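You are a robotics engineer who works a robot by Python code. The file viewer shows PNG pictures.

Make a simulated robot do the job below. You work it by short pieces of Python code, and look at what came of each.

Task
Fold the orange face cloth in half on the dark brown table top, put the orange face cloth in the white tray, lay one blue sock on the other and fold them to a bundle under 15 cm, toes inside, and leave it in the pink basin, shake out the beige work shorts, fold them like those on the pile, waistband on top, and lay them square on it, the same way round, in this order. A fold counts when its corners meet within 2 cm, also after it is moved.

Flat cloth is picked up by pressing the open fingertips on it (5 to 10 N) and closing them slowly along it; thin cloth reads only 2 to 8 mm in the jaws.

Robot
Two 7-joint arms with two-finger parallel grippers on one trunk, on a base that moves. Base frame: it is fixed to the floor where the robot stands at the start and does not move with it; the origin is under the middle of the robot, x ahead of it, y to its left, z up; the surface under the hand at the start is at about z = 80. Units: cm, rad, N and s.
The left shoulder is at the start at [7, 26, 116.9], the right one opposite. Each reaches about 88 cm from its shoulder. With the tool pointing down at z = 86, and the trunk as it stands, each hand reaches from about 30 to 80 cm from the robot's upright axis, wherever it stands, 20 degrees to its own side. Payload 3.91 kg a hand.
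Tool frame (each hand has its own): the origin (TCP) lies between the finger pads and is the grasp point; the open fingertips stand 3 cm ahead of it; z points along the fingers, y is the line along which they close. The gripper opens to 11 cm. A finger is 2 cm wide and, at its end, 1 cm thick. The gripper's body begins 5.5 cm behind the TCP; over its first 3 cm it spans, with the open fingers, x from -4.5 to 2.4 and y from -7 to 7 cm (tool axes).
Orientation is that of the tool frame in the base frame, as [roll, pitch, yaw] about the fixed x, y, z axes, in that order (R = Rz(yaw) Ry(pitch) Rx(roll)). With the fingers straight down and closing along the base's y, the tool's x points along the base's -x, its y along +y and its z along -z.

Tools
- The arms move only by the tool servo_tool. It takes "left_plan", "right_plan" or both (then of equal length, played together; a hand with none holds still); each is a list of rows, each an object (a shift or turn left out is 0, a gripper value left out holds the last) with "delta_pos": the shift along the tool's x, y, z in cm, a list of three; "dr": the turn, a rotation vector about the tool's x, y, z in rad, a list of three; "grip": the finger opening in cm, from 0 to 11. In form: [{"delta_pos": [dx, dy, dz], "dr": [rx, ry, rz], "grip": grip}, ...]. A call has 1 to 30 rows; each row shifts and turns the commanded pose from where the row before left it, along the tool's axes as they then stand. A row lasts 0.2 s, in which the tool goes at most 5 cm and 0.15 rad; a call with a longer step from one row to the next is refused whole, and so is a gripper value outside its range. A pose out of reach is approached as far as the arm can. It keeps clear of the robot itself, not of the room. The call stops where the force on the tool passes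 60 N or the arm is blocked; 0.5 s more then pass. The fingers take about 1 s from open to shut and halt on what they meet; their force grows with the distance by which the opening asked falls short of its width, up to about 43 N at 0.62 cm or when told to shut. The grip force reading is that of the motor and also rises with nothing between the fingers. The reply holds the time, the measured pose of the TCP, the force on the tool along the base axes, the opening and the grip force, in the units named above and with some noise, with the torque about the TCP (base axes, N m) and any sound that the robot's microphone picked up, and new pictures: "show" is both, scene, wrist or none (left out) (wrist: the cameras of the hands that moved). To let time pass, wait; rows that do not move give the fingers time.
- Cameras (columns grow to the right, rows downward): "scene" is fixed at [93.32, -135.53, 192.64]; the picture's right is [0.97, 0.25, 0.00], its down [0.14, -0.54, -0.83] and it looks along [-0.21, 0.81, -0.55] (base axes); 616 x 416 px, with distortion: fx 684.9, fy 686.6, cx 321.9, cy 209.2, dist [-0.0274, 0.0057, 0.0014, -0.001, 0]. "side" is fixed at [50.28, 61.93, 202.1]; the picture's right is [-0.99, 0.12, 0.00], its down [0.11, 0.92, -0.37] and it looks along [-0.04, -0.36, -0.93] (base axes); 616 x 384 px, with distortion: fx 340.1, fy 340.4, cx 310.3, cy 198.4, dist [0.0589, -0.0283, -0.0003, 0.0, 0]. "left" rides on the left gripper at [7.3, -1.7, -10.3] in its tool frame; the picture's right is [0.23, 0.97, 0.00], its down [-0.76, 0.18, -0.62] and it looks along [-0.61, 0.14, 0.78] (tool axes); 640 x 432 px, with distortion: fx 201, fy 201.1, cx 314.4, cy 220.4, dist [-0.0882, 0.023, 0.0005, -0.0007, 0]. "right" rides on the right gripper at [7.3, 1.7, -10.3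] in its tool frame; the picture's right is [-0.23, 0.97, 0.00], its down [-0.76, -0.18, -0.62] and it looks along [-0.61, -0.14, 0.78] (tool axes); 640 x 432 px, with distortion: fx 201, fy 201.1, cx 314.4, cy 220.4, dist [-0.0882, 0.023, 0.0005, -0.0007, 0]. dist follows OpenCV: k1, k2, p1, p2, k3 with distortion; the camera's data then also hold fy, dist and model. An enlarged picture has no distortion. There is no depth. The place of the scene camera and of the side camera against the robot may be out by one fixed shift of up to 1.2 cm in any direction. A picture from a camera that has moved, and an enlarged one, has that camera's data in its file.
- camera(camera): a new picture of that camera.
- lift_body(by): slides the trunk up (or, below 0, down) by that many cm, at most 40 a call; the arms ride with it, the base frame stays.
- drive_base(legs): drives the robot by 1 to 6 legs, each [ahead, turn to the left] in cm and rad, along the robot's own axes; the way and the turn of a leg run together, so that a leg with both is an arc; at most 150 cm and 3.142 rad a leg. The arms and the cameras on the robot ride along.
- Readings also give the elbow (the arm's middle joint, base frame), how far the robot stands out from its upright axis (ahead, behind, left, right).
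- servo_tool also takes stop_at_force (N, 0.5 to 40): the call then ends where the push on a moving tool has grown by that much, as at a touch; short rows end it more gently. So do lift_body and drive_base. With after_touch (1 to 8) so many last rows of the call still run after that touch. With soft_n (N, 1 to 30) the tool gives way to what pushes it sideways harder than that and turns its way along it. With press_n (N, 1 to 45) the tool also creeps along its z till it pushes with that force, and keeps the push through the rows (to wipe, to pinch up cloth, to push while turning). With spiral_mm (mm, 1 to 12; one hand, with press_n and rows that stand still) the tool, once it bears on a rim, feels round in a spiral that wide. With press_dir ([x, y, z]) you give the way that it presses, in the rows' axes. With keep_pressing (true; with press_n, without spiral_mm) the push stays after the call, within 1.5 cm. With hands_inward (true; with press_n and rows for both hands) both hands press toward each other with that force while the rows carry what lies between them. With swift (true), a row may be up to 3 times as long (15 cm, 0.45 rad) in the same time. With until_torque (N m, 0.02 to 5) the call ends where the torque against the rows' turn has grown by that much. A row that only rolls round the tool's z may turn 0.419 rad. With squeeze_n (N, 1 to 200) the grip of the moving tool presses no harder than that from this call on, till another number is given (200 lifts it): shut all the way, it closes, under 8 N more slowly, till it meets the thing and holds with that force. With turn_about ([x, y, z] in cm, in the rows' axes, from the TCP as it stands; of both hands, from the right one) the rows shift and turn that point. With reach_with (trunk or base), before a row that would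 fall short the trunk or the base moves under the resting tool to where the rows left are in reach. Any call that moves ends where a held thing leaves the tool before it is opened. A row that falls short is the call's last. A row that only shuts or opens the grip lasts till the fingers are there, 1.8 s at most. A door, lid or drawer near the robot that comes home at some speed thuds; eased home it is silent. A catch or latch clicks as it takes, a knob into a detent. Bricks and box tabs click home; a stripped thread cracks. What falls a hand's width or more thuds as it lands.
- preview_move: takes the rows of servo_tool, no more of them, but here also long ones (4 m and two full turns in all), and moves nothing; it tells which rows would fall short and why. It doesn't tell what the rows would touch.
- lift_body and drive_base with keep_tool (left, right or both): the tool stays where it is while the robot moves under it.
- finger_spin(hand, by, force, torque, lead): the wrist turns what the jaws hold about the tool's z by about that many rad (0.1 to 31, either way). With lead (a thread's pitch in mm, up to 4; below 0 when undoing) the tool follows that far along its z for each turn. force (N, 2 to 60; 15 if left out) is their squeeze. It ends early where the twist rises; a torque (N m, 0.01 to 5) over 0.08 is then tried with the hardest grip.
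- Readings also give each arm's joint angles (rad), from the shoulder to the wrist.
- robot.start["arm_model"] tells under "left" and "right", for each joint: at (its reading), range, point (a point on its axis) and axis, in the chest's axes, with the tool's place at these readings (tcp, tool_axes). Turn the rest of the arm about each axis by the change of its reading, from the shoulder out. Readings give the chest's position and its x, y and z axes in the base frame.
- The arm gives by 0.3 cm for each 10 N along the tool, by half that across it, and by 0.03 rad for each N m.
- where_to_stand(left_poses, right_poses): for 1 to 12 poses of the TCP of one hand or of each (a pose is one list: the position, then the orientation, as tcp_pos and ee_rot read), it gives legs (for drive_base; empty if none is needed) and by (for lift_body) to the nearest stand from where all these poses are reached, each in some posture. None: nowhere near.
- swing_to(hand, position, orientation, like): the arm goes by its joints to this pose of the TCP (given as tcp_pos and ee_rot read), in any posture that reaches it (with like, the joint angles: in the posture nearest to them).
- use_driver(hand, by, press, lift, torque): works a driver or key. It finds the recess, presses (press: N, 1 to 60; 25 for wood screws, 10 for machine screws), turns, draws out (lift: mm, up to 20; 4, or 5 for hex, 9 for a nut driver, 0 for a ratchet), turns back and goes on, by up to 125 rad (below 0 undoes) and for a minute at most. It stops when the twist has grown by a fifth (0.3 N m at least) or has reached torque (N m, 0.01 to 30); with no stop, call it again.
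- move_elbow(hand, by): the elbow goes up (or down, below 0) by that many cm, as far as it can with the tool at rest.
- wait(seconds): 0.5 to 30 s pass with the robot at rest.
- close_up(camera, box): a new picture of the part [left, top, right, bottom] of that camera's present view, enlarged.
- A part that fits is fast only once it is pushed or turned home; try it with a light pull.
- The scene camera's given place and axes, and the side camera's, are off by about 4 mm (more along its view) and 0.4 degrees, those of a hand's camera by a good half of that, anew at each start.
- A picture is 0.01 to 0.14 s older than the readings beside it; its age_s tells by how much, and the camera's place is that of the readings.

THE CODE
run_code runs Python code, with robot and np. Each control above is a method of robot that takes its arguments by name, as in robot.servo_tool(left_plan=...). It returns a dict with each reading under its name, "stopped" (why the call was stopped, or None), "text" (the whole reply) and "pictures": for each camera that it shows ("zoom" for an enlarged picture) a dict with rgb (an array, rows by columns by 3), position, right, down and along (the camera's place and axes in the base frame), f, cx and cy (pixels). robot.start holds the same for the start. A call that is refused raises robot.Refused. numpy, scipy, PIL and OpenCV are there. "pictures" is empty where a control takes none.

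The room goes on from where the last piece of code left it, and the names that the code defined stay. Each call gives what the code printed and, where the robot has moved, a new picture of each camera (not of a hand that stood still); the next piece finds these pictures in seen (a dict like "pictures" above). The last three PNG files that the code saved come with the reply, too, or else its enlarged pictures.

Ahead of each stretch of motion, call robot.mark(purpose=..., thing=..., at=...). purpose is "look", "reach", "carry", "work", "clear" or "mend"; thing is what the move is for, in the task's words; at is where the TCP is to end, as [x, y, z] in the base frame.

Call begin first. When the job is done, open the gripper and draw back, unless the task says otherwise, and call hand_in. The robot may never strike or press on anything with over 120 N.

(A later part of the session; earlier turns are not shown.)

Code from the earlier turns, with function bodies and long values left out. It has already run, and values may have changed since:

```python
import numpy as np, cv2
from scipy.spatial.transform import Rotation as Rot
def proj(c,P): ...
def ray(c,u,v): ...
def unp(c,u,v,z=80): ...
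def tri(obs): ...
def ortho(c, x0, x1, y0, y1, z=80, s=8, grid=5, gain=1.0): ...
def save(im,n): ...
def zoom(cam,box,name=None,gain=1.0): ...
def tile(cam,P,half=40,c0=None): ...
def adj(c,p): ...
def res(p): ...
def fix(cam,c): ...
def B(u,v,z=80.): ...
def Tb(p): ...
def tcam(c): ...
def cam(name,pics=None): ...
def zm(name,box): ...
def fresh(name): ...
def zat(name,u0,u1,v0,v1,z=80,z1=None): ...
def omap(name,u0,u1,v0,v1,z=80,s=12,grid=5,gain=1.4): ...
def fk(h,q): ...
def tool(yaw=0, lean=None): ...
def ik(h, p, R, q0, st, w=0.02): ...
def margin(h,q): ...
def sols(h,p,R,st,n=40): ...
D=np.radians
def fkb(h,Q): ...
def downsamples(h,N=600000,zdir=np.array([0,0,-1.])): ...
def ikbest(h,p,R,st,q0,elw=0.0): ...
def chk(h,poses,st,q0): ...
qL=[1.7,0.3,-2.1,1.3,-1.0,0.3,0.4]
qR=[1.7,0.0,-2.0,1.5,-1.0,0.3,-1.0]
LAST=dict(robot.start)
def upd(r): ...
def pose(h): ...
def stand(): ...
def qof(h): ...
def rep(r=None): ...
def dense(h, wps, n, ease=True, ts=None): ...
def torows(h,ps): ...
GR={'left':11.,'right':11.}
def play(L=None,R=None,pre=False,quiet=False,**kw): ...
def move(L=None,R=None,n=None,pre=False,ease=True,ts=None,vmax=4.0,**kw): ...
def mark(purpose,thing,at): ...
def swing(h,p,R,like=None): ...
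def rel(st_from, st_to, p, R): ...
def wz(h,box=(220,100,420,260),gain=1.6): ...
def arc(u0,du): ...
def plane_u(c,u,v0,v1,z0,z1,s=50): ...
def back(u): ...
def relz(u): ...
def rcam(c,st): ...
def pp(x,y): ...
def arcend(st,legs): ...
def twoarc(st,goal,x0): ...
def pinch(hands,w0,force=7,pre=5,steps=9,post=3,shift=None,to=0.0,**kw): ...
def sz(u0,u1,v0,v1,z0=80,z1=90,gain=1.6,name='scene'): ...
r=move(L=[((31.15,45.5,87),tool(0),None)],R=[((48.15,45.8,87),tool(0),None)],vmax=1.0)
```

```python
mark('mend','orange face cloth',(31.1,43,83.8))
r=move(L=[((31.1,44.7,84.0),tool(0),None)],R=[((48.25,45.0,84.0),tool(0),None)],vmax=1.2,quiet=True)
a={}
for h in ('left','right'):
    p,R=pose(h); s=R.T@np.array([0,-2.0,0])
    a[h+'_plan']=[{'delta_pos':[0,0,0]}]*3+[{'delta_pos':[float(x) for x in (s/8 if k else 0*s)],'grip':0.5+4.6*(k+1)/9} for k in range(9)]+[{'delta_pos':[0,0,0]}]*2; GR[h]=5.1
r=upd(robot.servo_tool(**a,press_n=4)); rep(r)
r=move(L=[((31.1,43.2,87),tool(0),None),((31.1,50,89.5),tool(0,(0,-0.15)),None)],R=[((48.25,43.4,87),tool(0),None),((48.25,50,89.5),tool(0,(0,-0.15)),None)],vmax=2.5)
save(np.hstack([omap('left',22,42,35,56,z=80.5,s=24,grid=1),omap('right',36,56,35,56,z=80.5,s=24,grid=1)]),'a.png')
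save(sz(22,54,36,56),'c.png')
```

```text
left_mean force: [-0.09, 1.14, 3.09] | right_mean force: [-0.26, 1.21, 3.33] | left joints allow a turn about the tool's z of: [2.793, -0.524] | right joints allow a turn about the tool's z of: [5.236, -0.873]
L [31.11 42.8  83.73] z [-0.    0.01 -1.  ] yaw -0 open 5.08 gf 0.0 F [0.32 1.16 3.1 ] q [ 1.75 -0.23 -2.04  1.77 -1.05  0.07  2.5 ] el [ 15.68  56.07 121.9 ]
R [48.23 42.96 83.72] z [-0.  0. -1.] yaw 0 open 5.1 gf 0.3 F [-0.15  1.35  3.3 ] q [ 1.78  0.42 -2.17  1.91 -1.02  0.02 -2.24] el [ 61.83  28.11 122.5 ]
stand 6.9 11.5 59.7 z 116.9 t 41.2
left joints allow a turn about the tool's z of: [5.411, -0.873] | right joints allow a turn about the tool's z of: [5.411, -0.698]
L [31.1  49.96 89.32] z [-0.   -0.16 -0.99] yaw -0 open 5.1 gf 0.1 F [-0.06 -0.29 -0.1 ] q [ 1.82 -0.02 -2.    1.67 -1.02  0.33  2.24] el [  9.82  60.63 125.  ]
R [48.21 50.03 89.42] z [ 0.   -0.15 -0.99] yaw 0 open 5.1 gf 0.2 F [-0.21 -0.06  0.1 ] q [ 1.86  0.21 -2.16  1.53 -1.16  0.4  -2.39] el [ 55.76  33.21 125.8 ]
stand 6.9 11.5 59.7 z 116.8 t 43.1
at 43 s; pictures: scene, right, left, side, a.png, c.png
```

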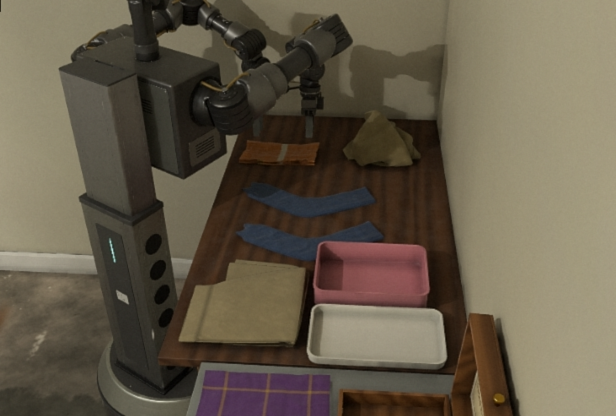

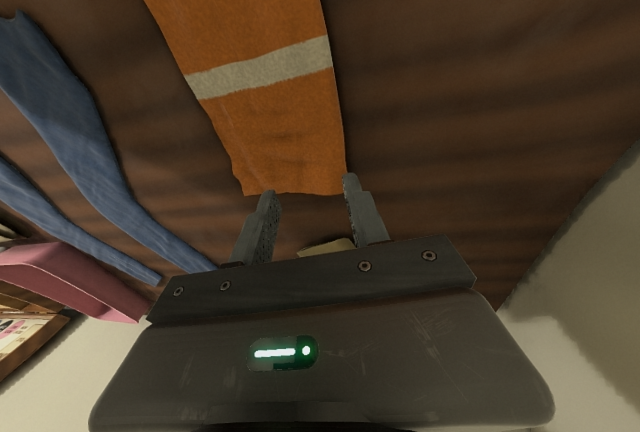

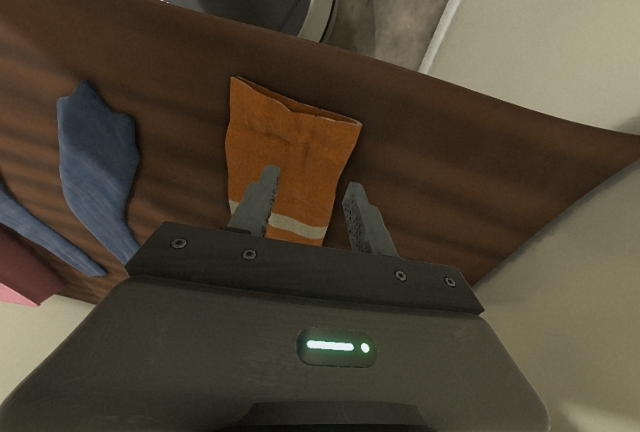

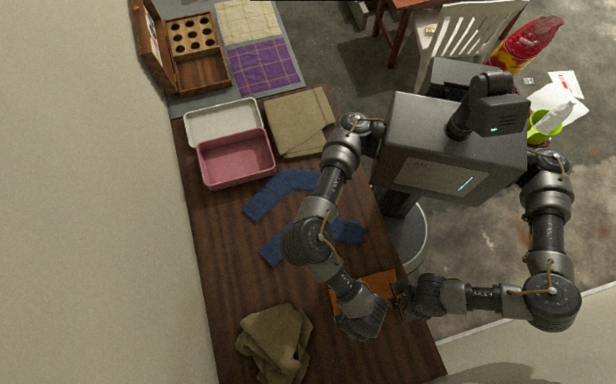

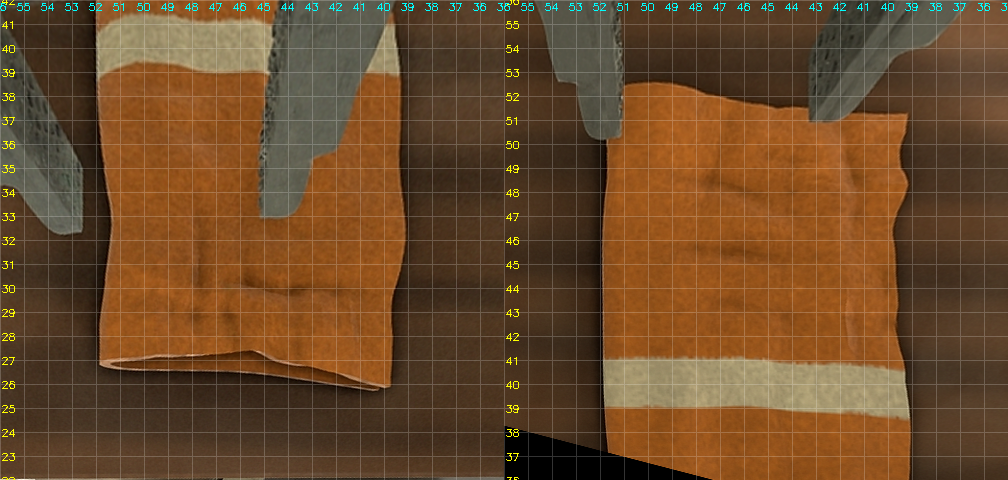

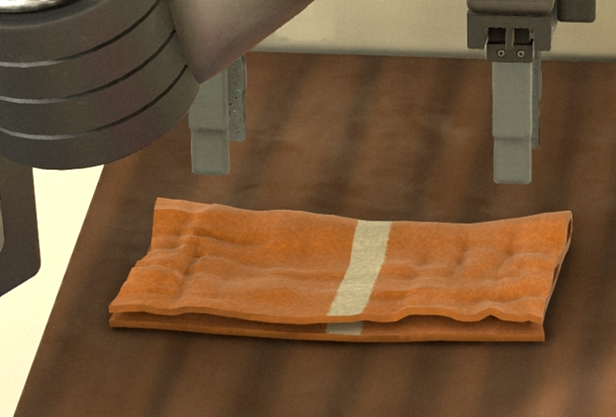

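```python
Rt=tool(0,(0,-0.15))
mark('reach','orange face cloth',(31.1,50.9,83.8))
r=move(L=[((31.1,50.9,86),Rt,2.5),((31.1,50.95,84.3),None,None)],R=[((48.25,51.3,86),Rt,2.5),((48.25,51.3,84.3),None,None)],n=7,quiet=True)
r=pinch(['left','right'],2.5,steps=5,post=4,shift={'left':(0,0.8,0),'right':(0,0.8,0)})
save(wz('left',(240,90,420,220)),'a.png'); save(wz('right'),'b.png'); save(sz(22,54,36,56),'c.png')
```

```text
left_mean force: [2.91, -2.29, 7.72] | right_mean force: [-1.82, -3.21, 7.86] | left joints allow a turn about the tool's z of: [5.411, -1.047] | right joints allow a turn about the tool's z of: [5.585, -0.698]
L [31.23 51.41 83.47] z [-0.   -0.15 -0.99] yaw -0 open 0.47 gf 11.7 F [ 2.42 -2.28  6.  ] q [ 1.71 -0.04 -2.07  1.57 -0.98  0.27  2.15] el [ 10.58  60.89 120.5 ]
R [48.16 51.81 83.47] z [-0.   -0.15 -0.99] yaw 0 open 0.47 gf 8.1 F [-2.04 -2.77  7.9 ] q [ 1.73  0.14 -2.22  1.37 -1.11  0.38 -2.45] el [ 54.14  35.44 121.1 ]
stand 6.9 11.5 59.7 z 116.8 t 48.5
at 49 s; pictures: scene, right, left, side, a.png, b.png, c.png
```

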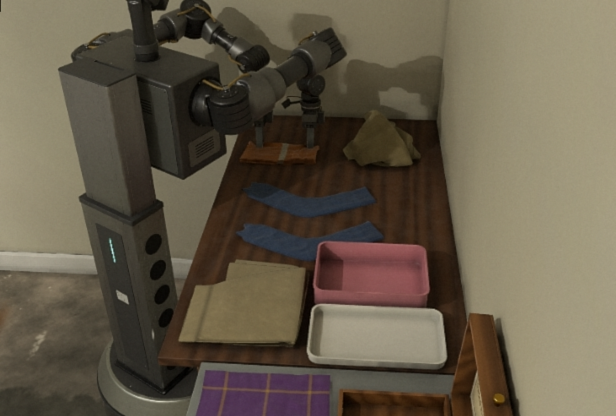

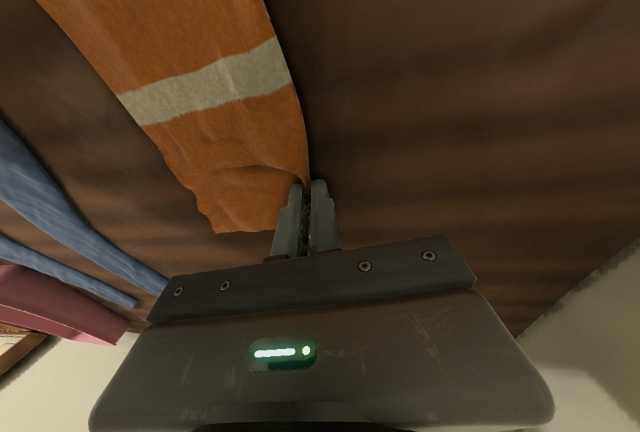

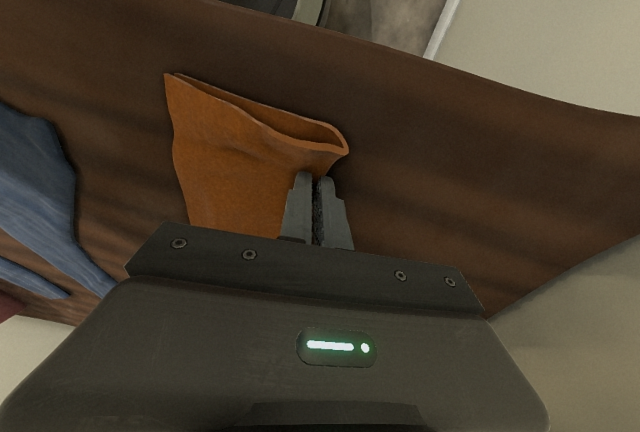

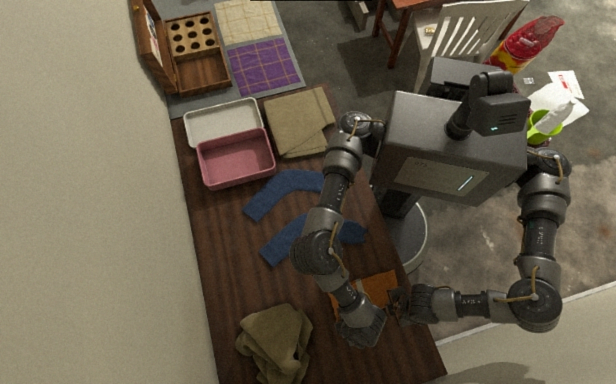

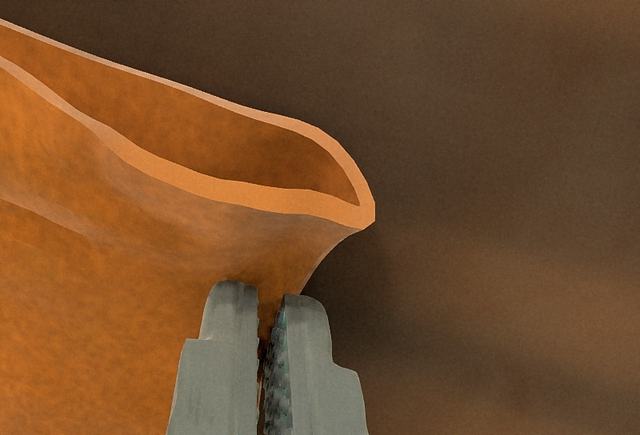

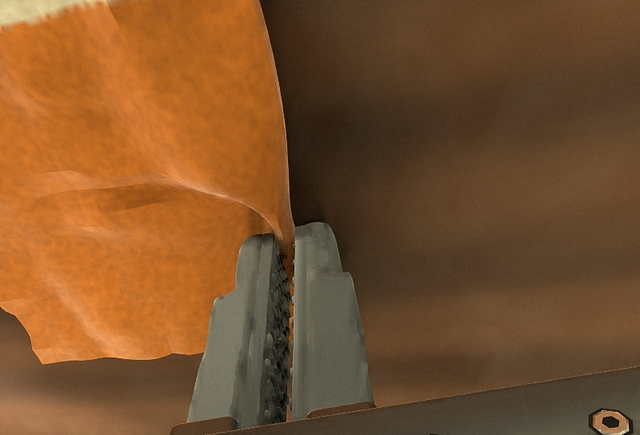

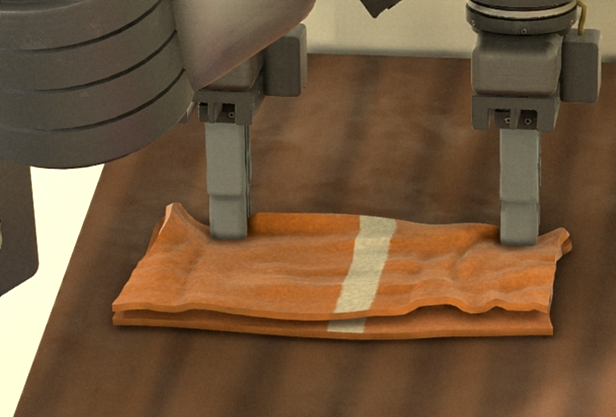

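```python
mark('carry','orange face cloth',(31.5,46,99))
r=move(L=[((31.4,51.3,84.3),Rt,None),((31.4,49.0,89),None,None),((31.4,46,99),tool(0),None)],R=[((48.0,51.6,84.3),Rt,None),((48.0,49.2,89),None,None),((48.0,46,99),tool(0),None)],n=14,ts=[3,7,13],ease=False)
save(wz('left',(200,60,440,240)),'a.png'); save(wz('right',(180,0,460,260)),'b.png'); save(sz(22,54,42,50,82,100),'c.png')
```

```text
left joints allow a turn about the tool's z of: [4.712, -0.524] | right joints allow a turn about the tool's z of: [5.236, -0.873]
L [31.39 46.05 98.61] z [-0.    0.01 -1.  ] yaw 0 open 0.4 gf 8.3 F [ 0.67 -0.23 -0.3 ] q [ 2.01 -0.1  -1.83  1.8  -1.18  0.36  2.45] el [ 11.01  56.64 132.2 ]
R [48.15 46.05 98.63] z [ 0.  0. -1.] yaw -0 open 0.42 gf 5.5 F [-1.01 -0.52 -0.3 ] q [ 2.04  0.41 -2.03  1.87 -1.19  0.34 -2.24] el [ 59.93  26.12 132.  ]
stand 6.9 11.5 59.7 z 116.9 t 51.8
at 53 s; pictures: scene, right, left, side, a.png, b.png, c.png
```

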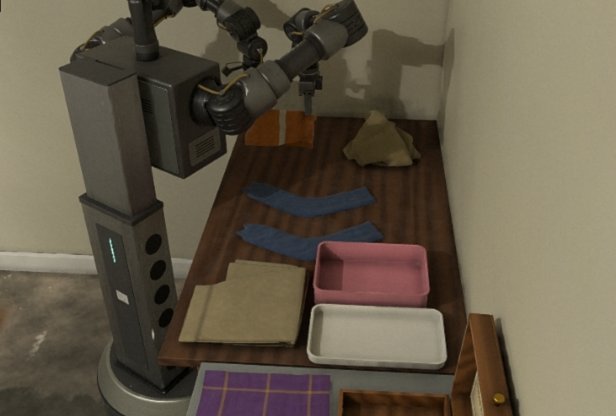

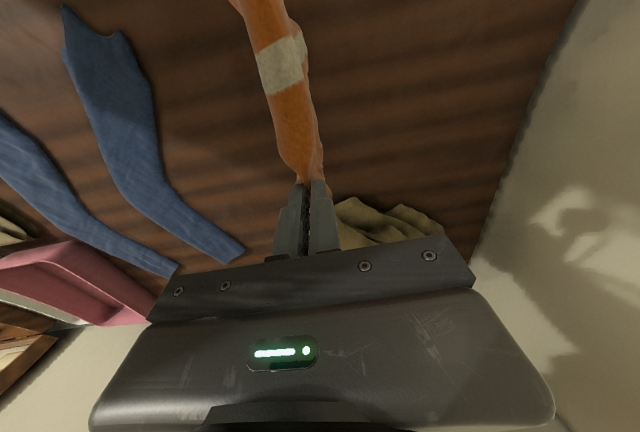

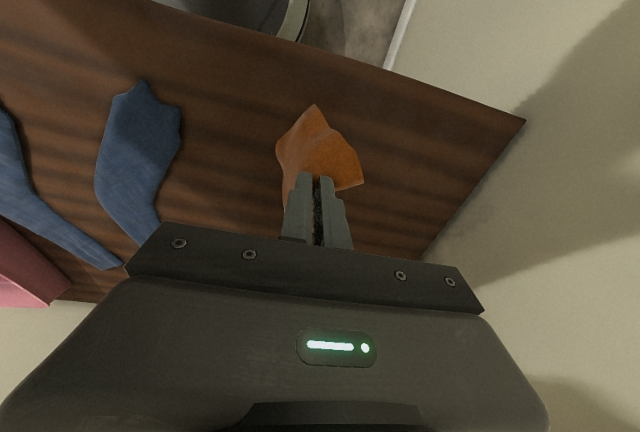

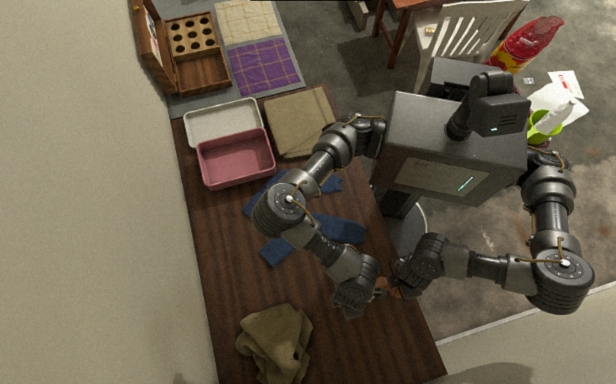

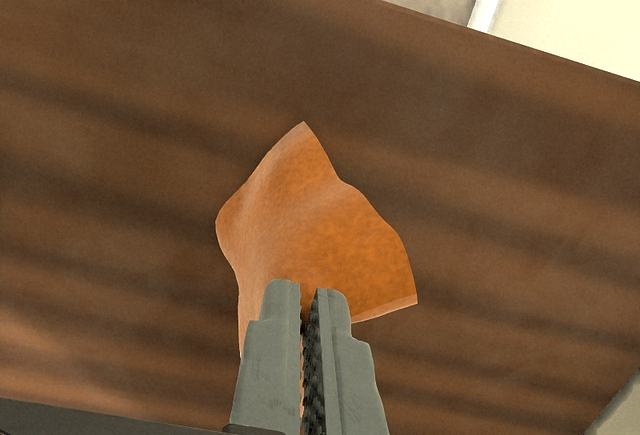

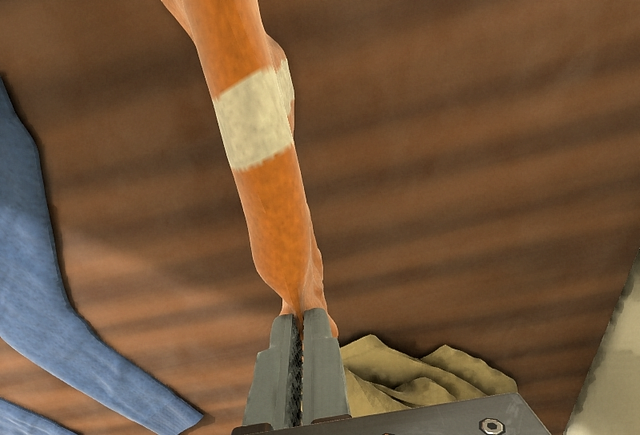

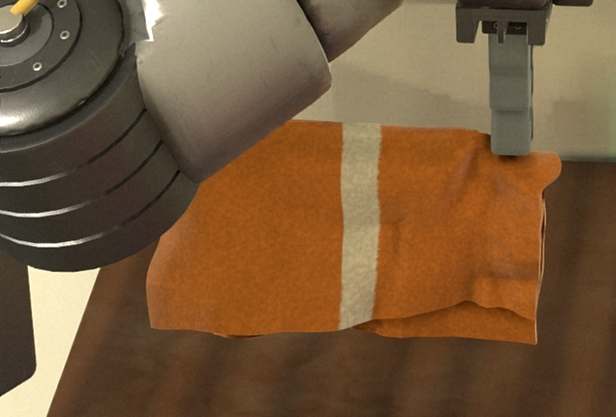

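```python
def plane_v(c,v,u0,u1,z0,z1,s=20,gain=1.6):
    U,Z=np.meshgrid(np.arange(u0,u1,1/s),np.arange(z1,z0,-1/s)); uv=proj(c,np.stack([U,np.full_like(U,v),Z],-1)).astype(np.float32)
    im=np.clip(cv2.remap(np.ascontiguousarray(c['rgb']),uv[...,0],uv[...,1],cv2.INTER_CUBIC)*float(gain),0,255).astype(np.uint8)
    for z in range(int(np.ceil(z0)),int(z1),2): cv2.putText(im,'-%d'%z,(0,int((z1-z)*s)+4),0,.35,(255,255,0),1)
    for u in range(int(np.ceil(u0)),int(u1),2): cv2.putText(im,'|%d'%u,(int((u-u0)*s)-2,10),0,.35,(0,255,255),1)
    return im
save(plane_v(zat('scene',22,54,42,50,80,100),46,22,54,80,100),'a.png')
save(sz(22,54,38,56,82,98,name='side'),'b.png')
for stB in [(19,-8,D(-37),116.9),(19,-9,D(-35),116.9)]:
    print(stB, twoarc(stand(),np.array(stB[:3]),[-12,-1.0,20,-0.6]))
    chk('left',[((77,-28,101),tool(D(180))),((77,-33,95),tool(D(180))),((77,-41.5,84.5),tool(D(180)))],stB,qL)
    chk('right',[((60.4,-28,101),tool(D(180))),((60.4,-33,95),tool(D(180))),((60.4,-41.5,84.5),tool(D(180)))],stB,qR)
```

```text
(19, -8, np.float64(-0.6457718232379019), 116.9) [[-15.94084452961597, -1.437017591785353], [30.023438184962846, -0.25075304858297]]
left [ 77 -28 101] err 0.00 m 0.35 [ 2.1   0.28 -2.21  1.53 -1.11  0.53  0.28] [ 71.37  -4.77 134.05]
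left [ 77 -33  95] err 0.00 m 0.37 [ 1.94  0.16 -2.2   1.33 -1.1   0.48  0.24] [ 71.02 -10.23 128.76]
left [ 77.  -41.5  84.5] err 0.00 m 0.24 [ 1.61 -0.17 -2.28  0.64 -1.13  0.58 -0.01] [ 64.61 -20.54 116.49]
right [ 60.4 -28.  101. ] err 0.00 m 0.16 [ 2.1  -0.25 -1.92  1.53 -1.1   0.53 -0.4 ] [ 41.38 -42.41 134.17]
right [ 60.4 -33.   95. ] err 0.00 m 0.23 [ 1.97 -0.17 -2.    1.55 -1.08  0.4  -0.48] [ 41.91 -46.4  130.04]
right [ 60.4 -41.5  84.5] err 0.00 m 0.35 [ 1.73 -0.05 -2.1   1.43 -1.06  0.23 -0.72] [ 41.55 -51.84 121.47]
(19, -9, np.float64(-0.6108652381980153), 116.9) [[-17.435083798286115, -1.4812446636781442], [31.592208408050958, -0.1716202196476763]]
left [ 77 -28 101] err 0.00 m 0.36 [ 2.1   0.25 -2.21  1.52 -1.1   0.53  0.26] [ 70.84  -4.88 134.07]
left [ 77 -33  95] err 0.00 m 0.37 [ 1.94  0.13 -2.2   1.32 -1.1   0.49  0.23] [ 70.54 -10.32 128.74]
left [ 77.  -41.5  84.5] err 0.00 m 0.20 [ 1.61 -0.2  -2.29  0.62 -1.13  0.6  -0.02] [ 64.11 -20.73 116.39]
right [ 60.4 -28.  101. ] err 0.00 m 0.18 [ 2.11 -0.23 -1.92  1.57 -1.09  0.52 -0.35] [ 42.21 -43.27 134.51]
right [ 60.4 -33.   95. ] err 0.00 m 0.25 [ 1.98 -0.15 -2.01  1.6  -1.06  0.39 -0.43] [ 42.82 -47.29 130.42]
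right [ 60.4 -41.5  84.5] err 0.00 m 0.38 [ 1.74 -0.02 -2.11  1.49 -1.05  0.21 -0.66] [ 42.48 -53.   121.8 ]
at 55 s; pictures: a.png, b.png
```

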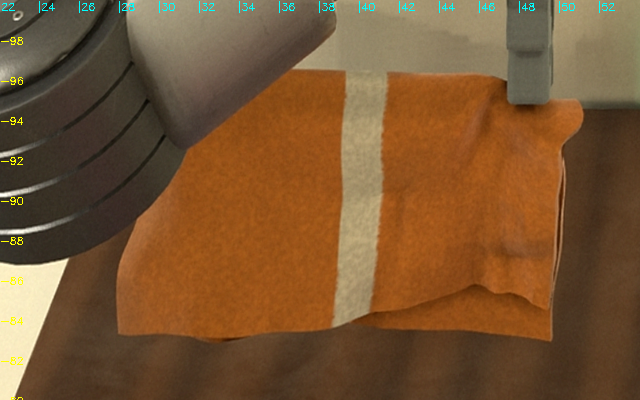

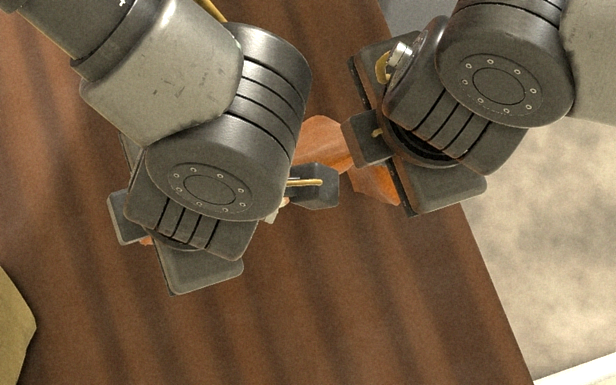

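```python
def pairpath(cL,cR,n,ang,RL1=None,RR1=None):
    # both hands carried as a rigid pair to new places cL,cR, turning by ang about the upright
    pL,RL=pose('left'); pR,RR=pose('right'); m0=(pL+pR)/2; m1=(np.array(cL,float)+np.array(cR,float))/2
    d0=(pL-pR)/2; d1=Rot.from_euler('z',-ang).as_matrix()@(np.array(cL,float)-np.array(cR,float))/2
    w=np.minimum(1,np.minimum(np.arange(n)+1,n-np.arange(n))/3.0); s=np.cumsum(w)/w.sum(); L=[];R=[]
    Rf=Rot.from_euler('z',-ang).as_matrix()
    aL=Rot.from_matrix(Rf@RL1@RL.T).as_rotvec() if RL1 is not None else np.zeros(3)
    aR=Rot.from_matrix(Rf@RR1@RR.T).as_rotvec() if RR1 is not None else np.zeros(3)
    for x in s:
        Rz=Rot.from_euler('z',ang*x).as_matrix(); m=m0+(m1-m0)*x; d=Rz@(d0+(d1-d0)*x)
        L.append((m+d,Rz@Rot.from_rotvec(aL*x).as_matrix()@RL,None)); R.append((m-d,Rz@Rot.from_rotvec(aR*x).as_matrix()@RR,None))
    return L,R
stB=(19,-8.5,D(-36),116.9)
pL1,RL1=rel(stB,stand(),(64.5,-37,104),tool(D(180))); pR1,RR1=rel(stB,stand(),(47.95,-37,104),tool(D(180)))
print(pL1,pR1)
chk('left',[(pL1,RL1)],stand(),qof('left')); chk('right',[(pR1,RR1)],stand(),qof('right'))
ang=D(-180)+stand()[2]-stB[2]; print(np.degrees(ang))
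L,R=pairpath(pL1,pR1,16,ang,RL1,RR1)
play(L,R,pre=True)
legs=twoarc(stand(),np.array(stB[:3]),[-12,-1.0,20,-0.6]); print(legs)
tr=arcend(stand(),legs)
for t in tr[::4]:
    s_=(*t,116.9); print(np.round([t[0],t[1],np.degrees(t[2])],1),rel(stand(),s_,pL1,RL1)[0],rel(stand(),s_,pR1,RR1)[0])
```

```text
[ 30.71  59.64 104.01] [ 32.35  43.17 104.01]
left [ 30.7  59.6 104. ] err 0.00 m 0.40 [ 2.18 -0.   -2.13  1.54 -1.03  0.62  0.6 ] [  6.51  56.89 137.17]
right [ 32.4  43.2 104. ] err 0.00 m 0.40 [ 2.28  0.13 -1.98  2.11 -0.94  0.46 -0.22] [ 49.54  28.79 140.8 ]
-84.29807853744798
every row is in reach
{'left_plan': (np.float64(1.38), np.float64(0.105), 16), 'right_plan': (np.float64(1.49), np.float64(0.105), 16)}
[[-16.691472931289052, -1.4582745726343835], [30.801995770801884, -0.2120431771849929]]
[ 6.9 11.5 59.7] [ 30.71  59.64 104.  ] [ 32.35  43.17 104.  ]
[ 4.8  8.9 43. ] [ 41.45  48.16 104.  ] [ 38.29  31.91 104.  ]
[ 2.1  7.  26.3] [ 48.45  34.07 104.  ] [ 40.75  19.42 104.  ]
[-1.1  6.   9.6] [ 51.09  18.56 104.  ] [ 39.51   6.74 104.  ]
[-4.4  5.9 -7.1] [ 49.17   2.95 104.  ] [ 34.67  -5.04 104.  ]
[ -7.6   6.8 -23.9] [ 42.83 -11.45 104.  ] [ 26.65 -14.93 104.  ]
[ -2.1   4.2 -26.3] [ 47.59 -16.18 104.  ] [ 31.28 -18.98 104.  ]
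[  3.4   1.4 -28.7] [ 52.15 -21.11 104.  ] [ 35.73 -23.21 104.  ]
[  8.7  -1.7 -31.1] [ 56.49 -26.23 104.  ] [ 40.   -27.63 104.  ]
[ 13.9  -5.  -33.6] [ 60.61 -31.53 104.  ] [ 44.07 -32.23 104.  ]
[ 19.   -8.5 -36. ] [ 64.5 -37.  104. ] [ 47.95 -37.   104.  ]
at 55 s; pictures: scene, side
```

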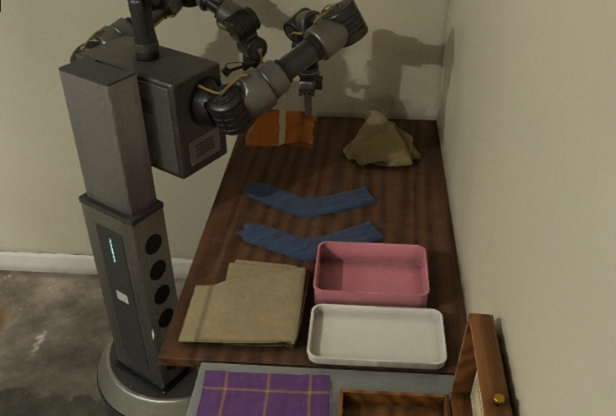

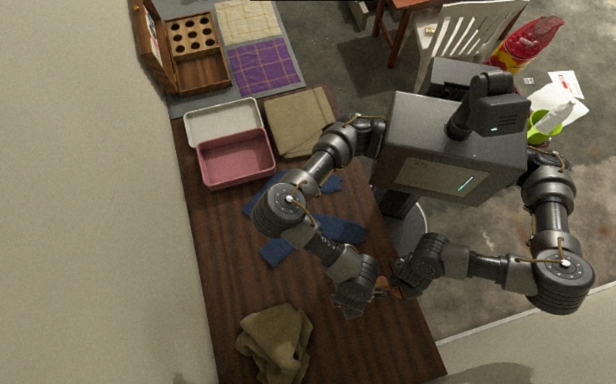

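```python
mark('carry','orange face cloth',(77,-41.5,84.5))
pR1,RR1=rel(stB,stand(),(48.4,-37,104),tool(D(180)))
L,R=pairpath(pL1,pR1,16,ang,RL1,RR1)
# take up the slack early
p0L,_=pose('left'); p0R,_=pose('right'); want=np.linalg.norm(pL1-pR1)
for k in range(len(L)):
    d=L[k][0]-R[k][0]; l=np.linalg.norm(d); t=want+(np.linalg.norm(p0L-p0R)-want)*max(0,1-(k+1)/2); e=d/l*(t-l)/2
    L[k]=(L[k][0]+e,L[k][1],None); R[k]=(R[k][0]-e,R[k][1],None)
r=play(L,R)
if not r['stopped'] and min(LAST['left_opening'],LAST['right_opening'])>0.33:
    r=upd(robot.drive_base(legs=legs)); rep(r)
save(sz(42,74,-40,-32,84,104),'c.png')
```

```text
left joints allow a turn about the tool's z of: [3.84, -2.443] | right joints allow a turn about the tool's z of: [3.142, -2.793]
L [ 30.66  59.67 104.02] z [-0. -0. -1.] yaw -84 open 0.4 gf 8.4 F [ 0.06 -0.21 -0.2 ] q [ 2.2  -0.02 -2.17  1.54 -0.98  0.65  0.62] el [  6.58  56.35 137.7 ]
R [ 32.24  43.72 103.99] z [ 0.  0. -1.] yaw -84 open 0.4 gf 4.6 F [ 0.   0.  -0.2] q [ 2.13  0.17 -1.78  2.08 -1.2   0.43 -0.27] el [ 51.93  30.67 136.4 ]
stand 6.9 11.5 59.7 z 116.9 t 58.9
L [ 66.02 -34.71 104.07] z [ 0. -0. -1.] yaw -178 open 0.35 gf 6.0 F [-0.23 -0.16 -0.2 ] q [ 2.2  -0.01 -2.16  1.55 -0.98  0.64  0.62] el [ 64.28 -10.4  137.7 ]
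R [ 49.99 -35.31 103.97] z [-0.  0. -1.] yaw -178 open 0.23 gf 42.5 F [-0.28  0.15 -0.1 ] q [ 2.13  0.17 -1.77  2.08 -1.2   0.43 -0.27] el [ 35.84 -54.22 136.4 ]
stand 19.4 -8.2 -33.7 z 116.9 t 65.3
at 66 s; pictures: scene, right, left, side, c.png
```

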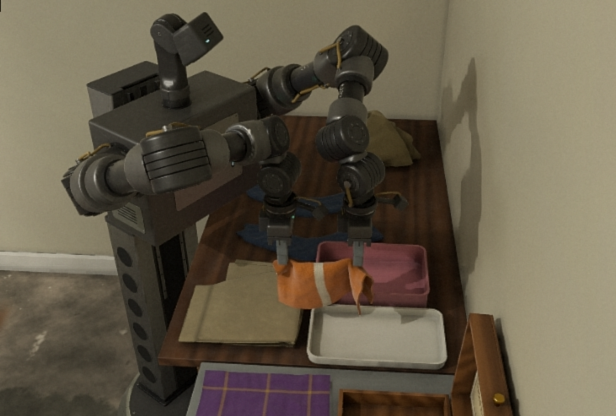

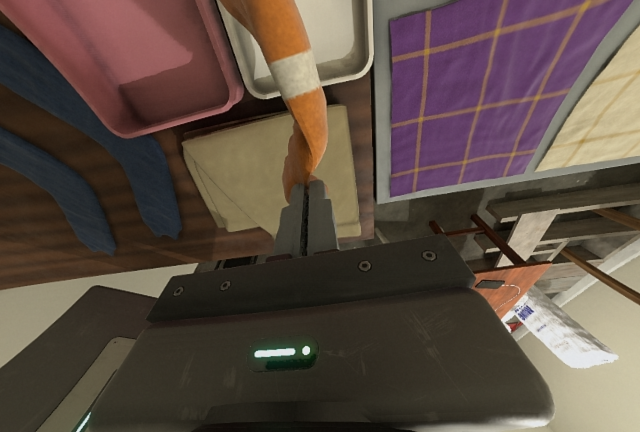

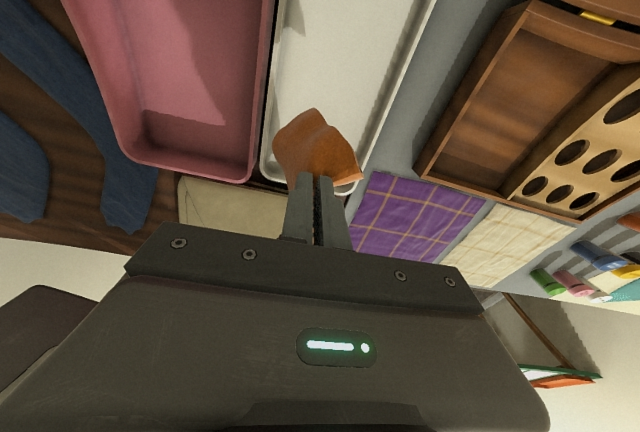

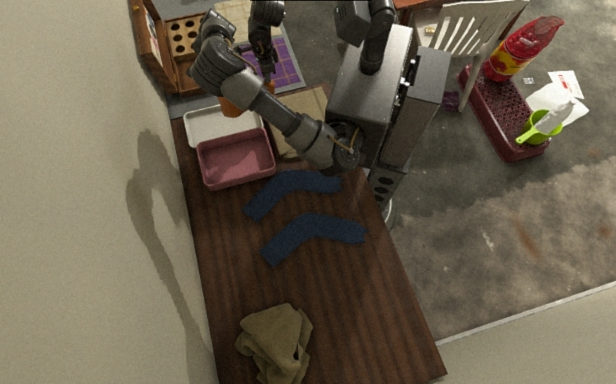

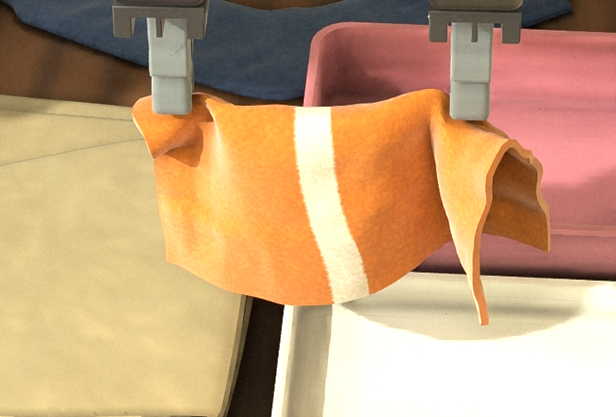

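```python
def tip(p,R,g=None): return (np.array(p,float)-3*R[:,2],R,g)
def lay(u,ln):
    return [tip((u,v,80.5+h),tool(D(180),(ln*a,-b)),None) for v,h,a,b in [(-42.3,16,1,0.22),(-43,12.2,1,0.25),(-41,11.6,1,0.25),(-38,9.5,1,0.2),(-35,6.5,0.8,0.12),(-32.8,3.6,0.6,0.05),(-31.7,1.7,0.5,0)]]
Lw,Rw=lay(77.4,0.15),lay(61.2,0.15)
r=move(L=Lw,R=Rw,n=26,ts=[10,13,15,18,21,23,25.5],ease=False,pre=True)
if 'every row is in reach' in r['text']:
    r=move(L=Lw,R=Rw,n=26,ts=[10,13,15,18,21,23,25.5],ease=False)
    save(sz(55,87,-46,-27,80,86),'c.png'); save(wz('left',(200,40,480,260),1.2),'a.png'); save(wz('right',(180,0,500,260),1.2),'b.png')
```

```text
every row is in reach
{'left_plan': (np.float64(2.1), np.float64(0.037), 26), 'right_plan': (np.float64(2.03), np.float64(0.037), 26)}
left joints allow a turn about the tool's z of: [3.491, -2.967] | right joints allow a turn about the tool's z of: [3.491, -2.793]
L [ 77.2  -31.75  85.18] z [ 0.08  0.   -1.  ] yaw -180 open 0.35 gf 5.6 F [ 0.02 -0.41  0.1 ] q [ 1.75  0.09 -2.2   1.29 -1.04  0.26  0.25] el [ 71.62 -10.35 121.9 ]
R [ 60.94 -31.72  85.12] z [ 0.08 -0.   -1.  ] yaw 180 open 0.23 gf 42.6 F [-0.29  0.06  0.3 ] q [ 1.74 -0.11 -2.01  1.61 -1.07  0.07 -0.43] el [ 45.41 -48.18 121.6 ]
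stand 19.4 -8.2 -33.7 z 116.9 t 76.1
at 76 s; pictures: scene, right, left, side, c.png, a.png, b.png
```

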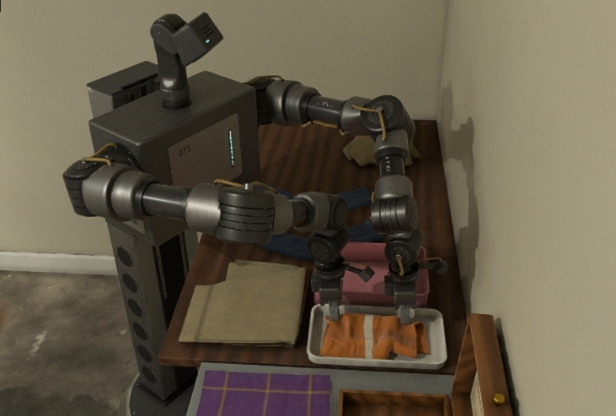

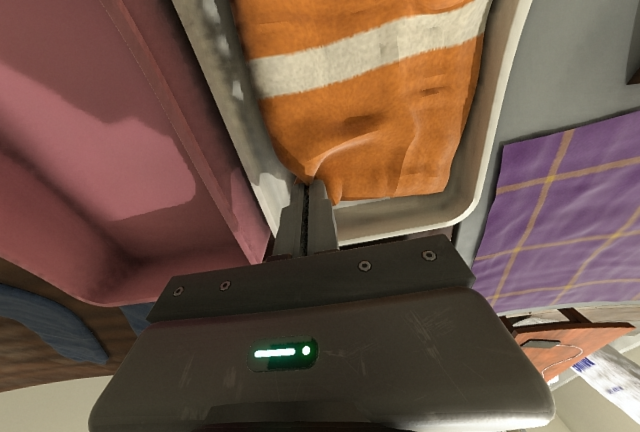

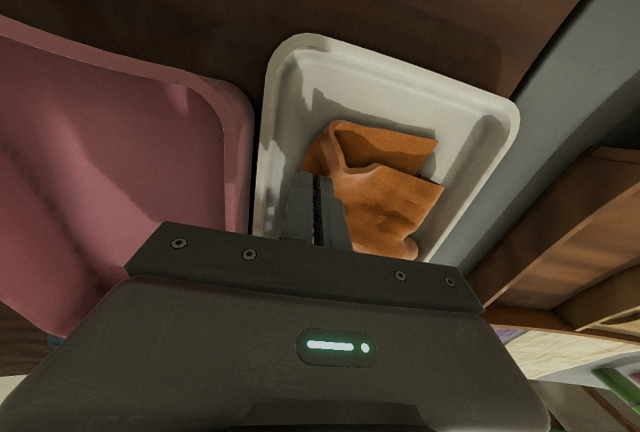

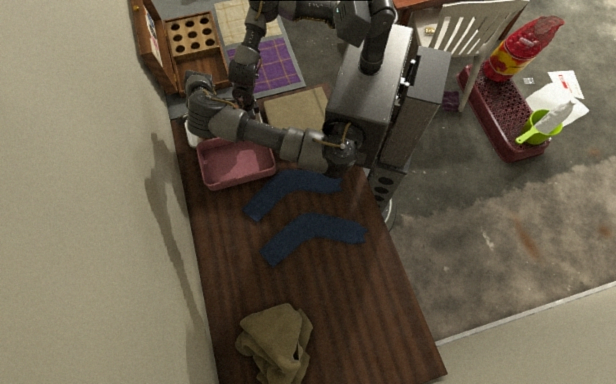

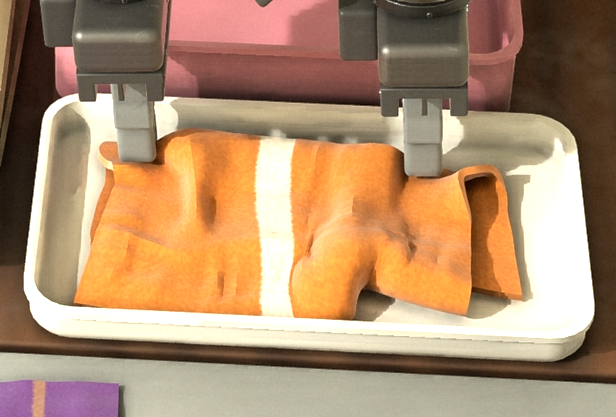

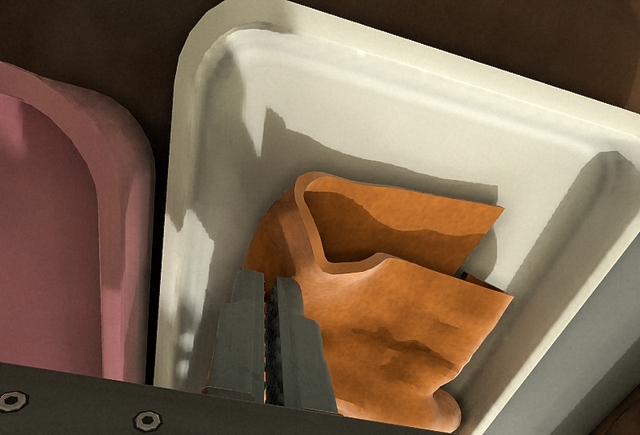

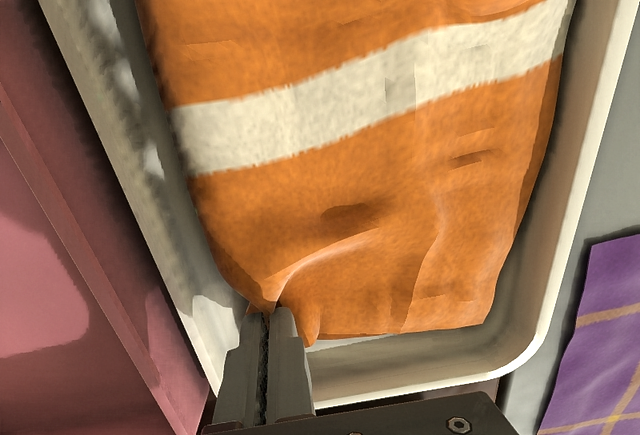

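```python
def trio(u0,u1,v0,v1,z,names=('left','right','scene'),s=16,gain=1.1,grid=2):
    return np.hstack([omap(n,u0,u1,v0,v1,z=z,s=s,grid=grid,gain=gain) for n in names])
save(trio(55,88,-47,-26,80.9,s=18,gain=1.0),'a.png')
save(sz(55,68,-46,-29,80,83,gain=1.0),'b.png'); save(sz(70,85,-46,-29,80,83,gain=1.0),'c.png')
```

```text
at 76 s; pictures: a.png, b.png, c.png
```

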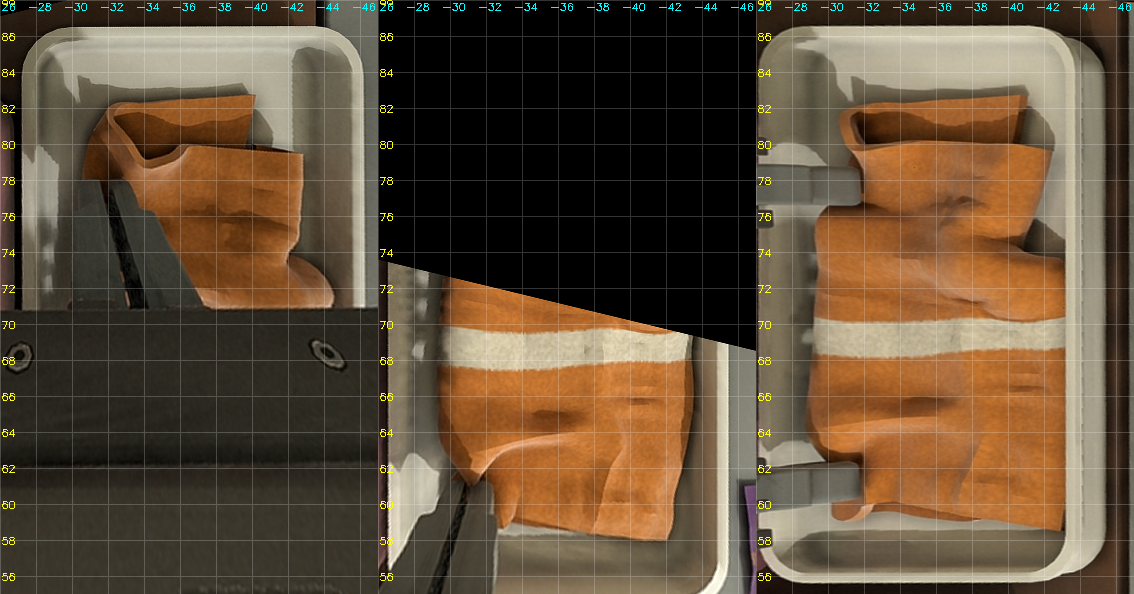

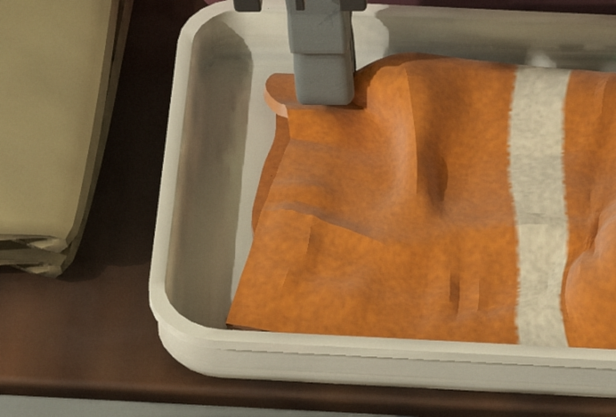

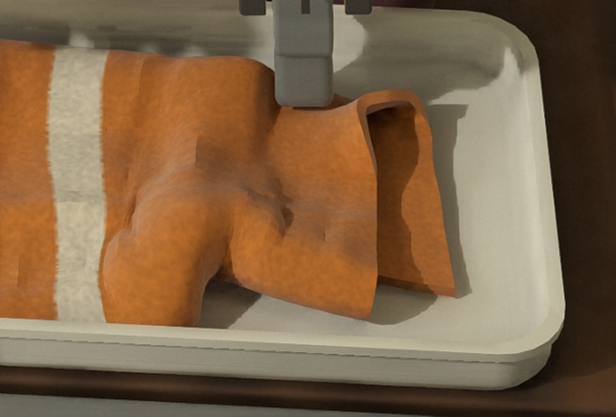

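```python
mark('mend','orange face cloth',(77.6,-40.5,87))
R0=tool(D(180)); pl,Rl=pose('left'); pr,Rr=pose('right')
L=[(pl,Rl,1.8)]*4; R=[(pr,Rr,1.8)]*4
r=play(L,R,quiet=True)
r=move(L=[tip((77.4,-32.5,86),Rl),tip((77.6,-40,86.5),R0,3.5)],R=[tip((61.2,-32.5,86),Rr),tip((60.2,-40,86.5),R0,3.5)],vmax=2.2)
save(trio(55,88,-47,-26,80.9,s=18,gain=1.0),'a.png')
save(sz(55,87,-46,-27,80,84,gain=1.0),'b.png'); save(wz('right',(150,0,450,240),1.2),'c.png')
```

```text
left joints allow a turn about the tool's z of: [3.316, -3.316] | right joints allow a turn about the tool's z of: [3.665, -2.618]
L [ 77.64 -40.08  89.53] z [-0. -0. -1.] yaw 180 open 3.55 gf 0.0 F [-0.28  0.15  0.  ] q [ 1.73 -0.2  -2.34  0.72 -1.1   0.69  0.05] el [ 64.66 -18.71 120.6 ]
R [ 60.22 -40.08  89.44] z [ 0.    0.01 -1.  ] yaw -180 open 3.54 gf 0.1 F [-0.16  0.23  0.  ] q [ 1.83  0.04 -2.04  1.6  -1.1   0.24 -0.61] el [ 42.16 -53.06 125.2 ]
stand 19.4 -8.2 -33.7 z 116.9 t 79.9
at 80 s; pictures: scene, right, left, side, a.png, b.png, c.png
```

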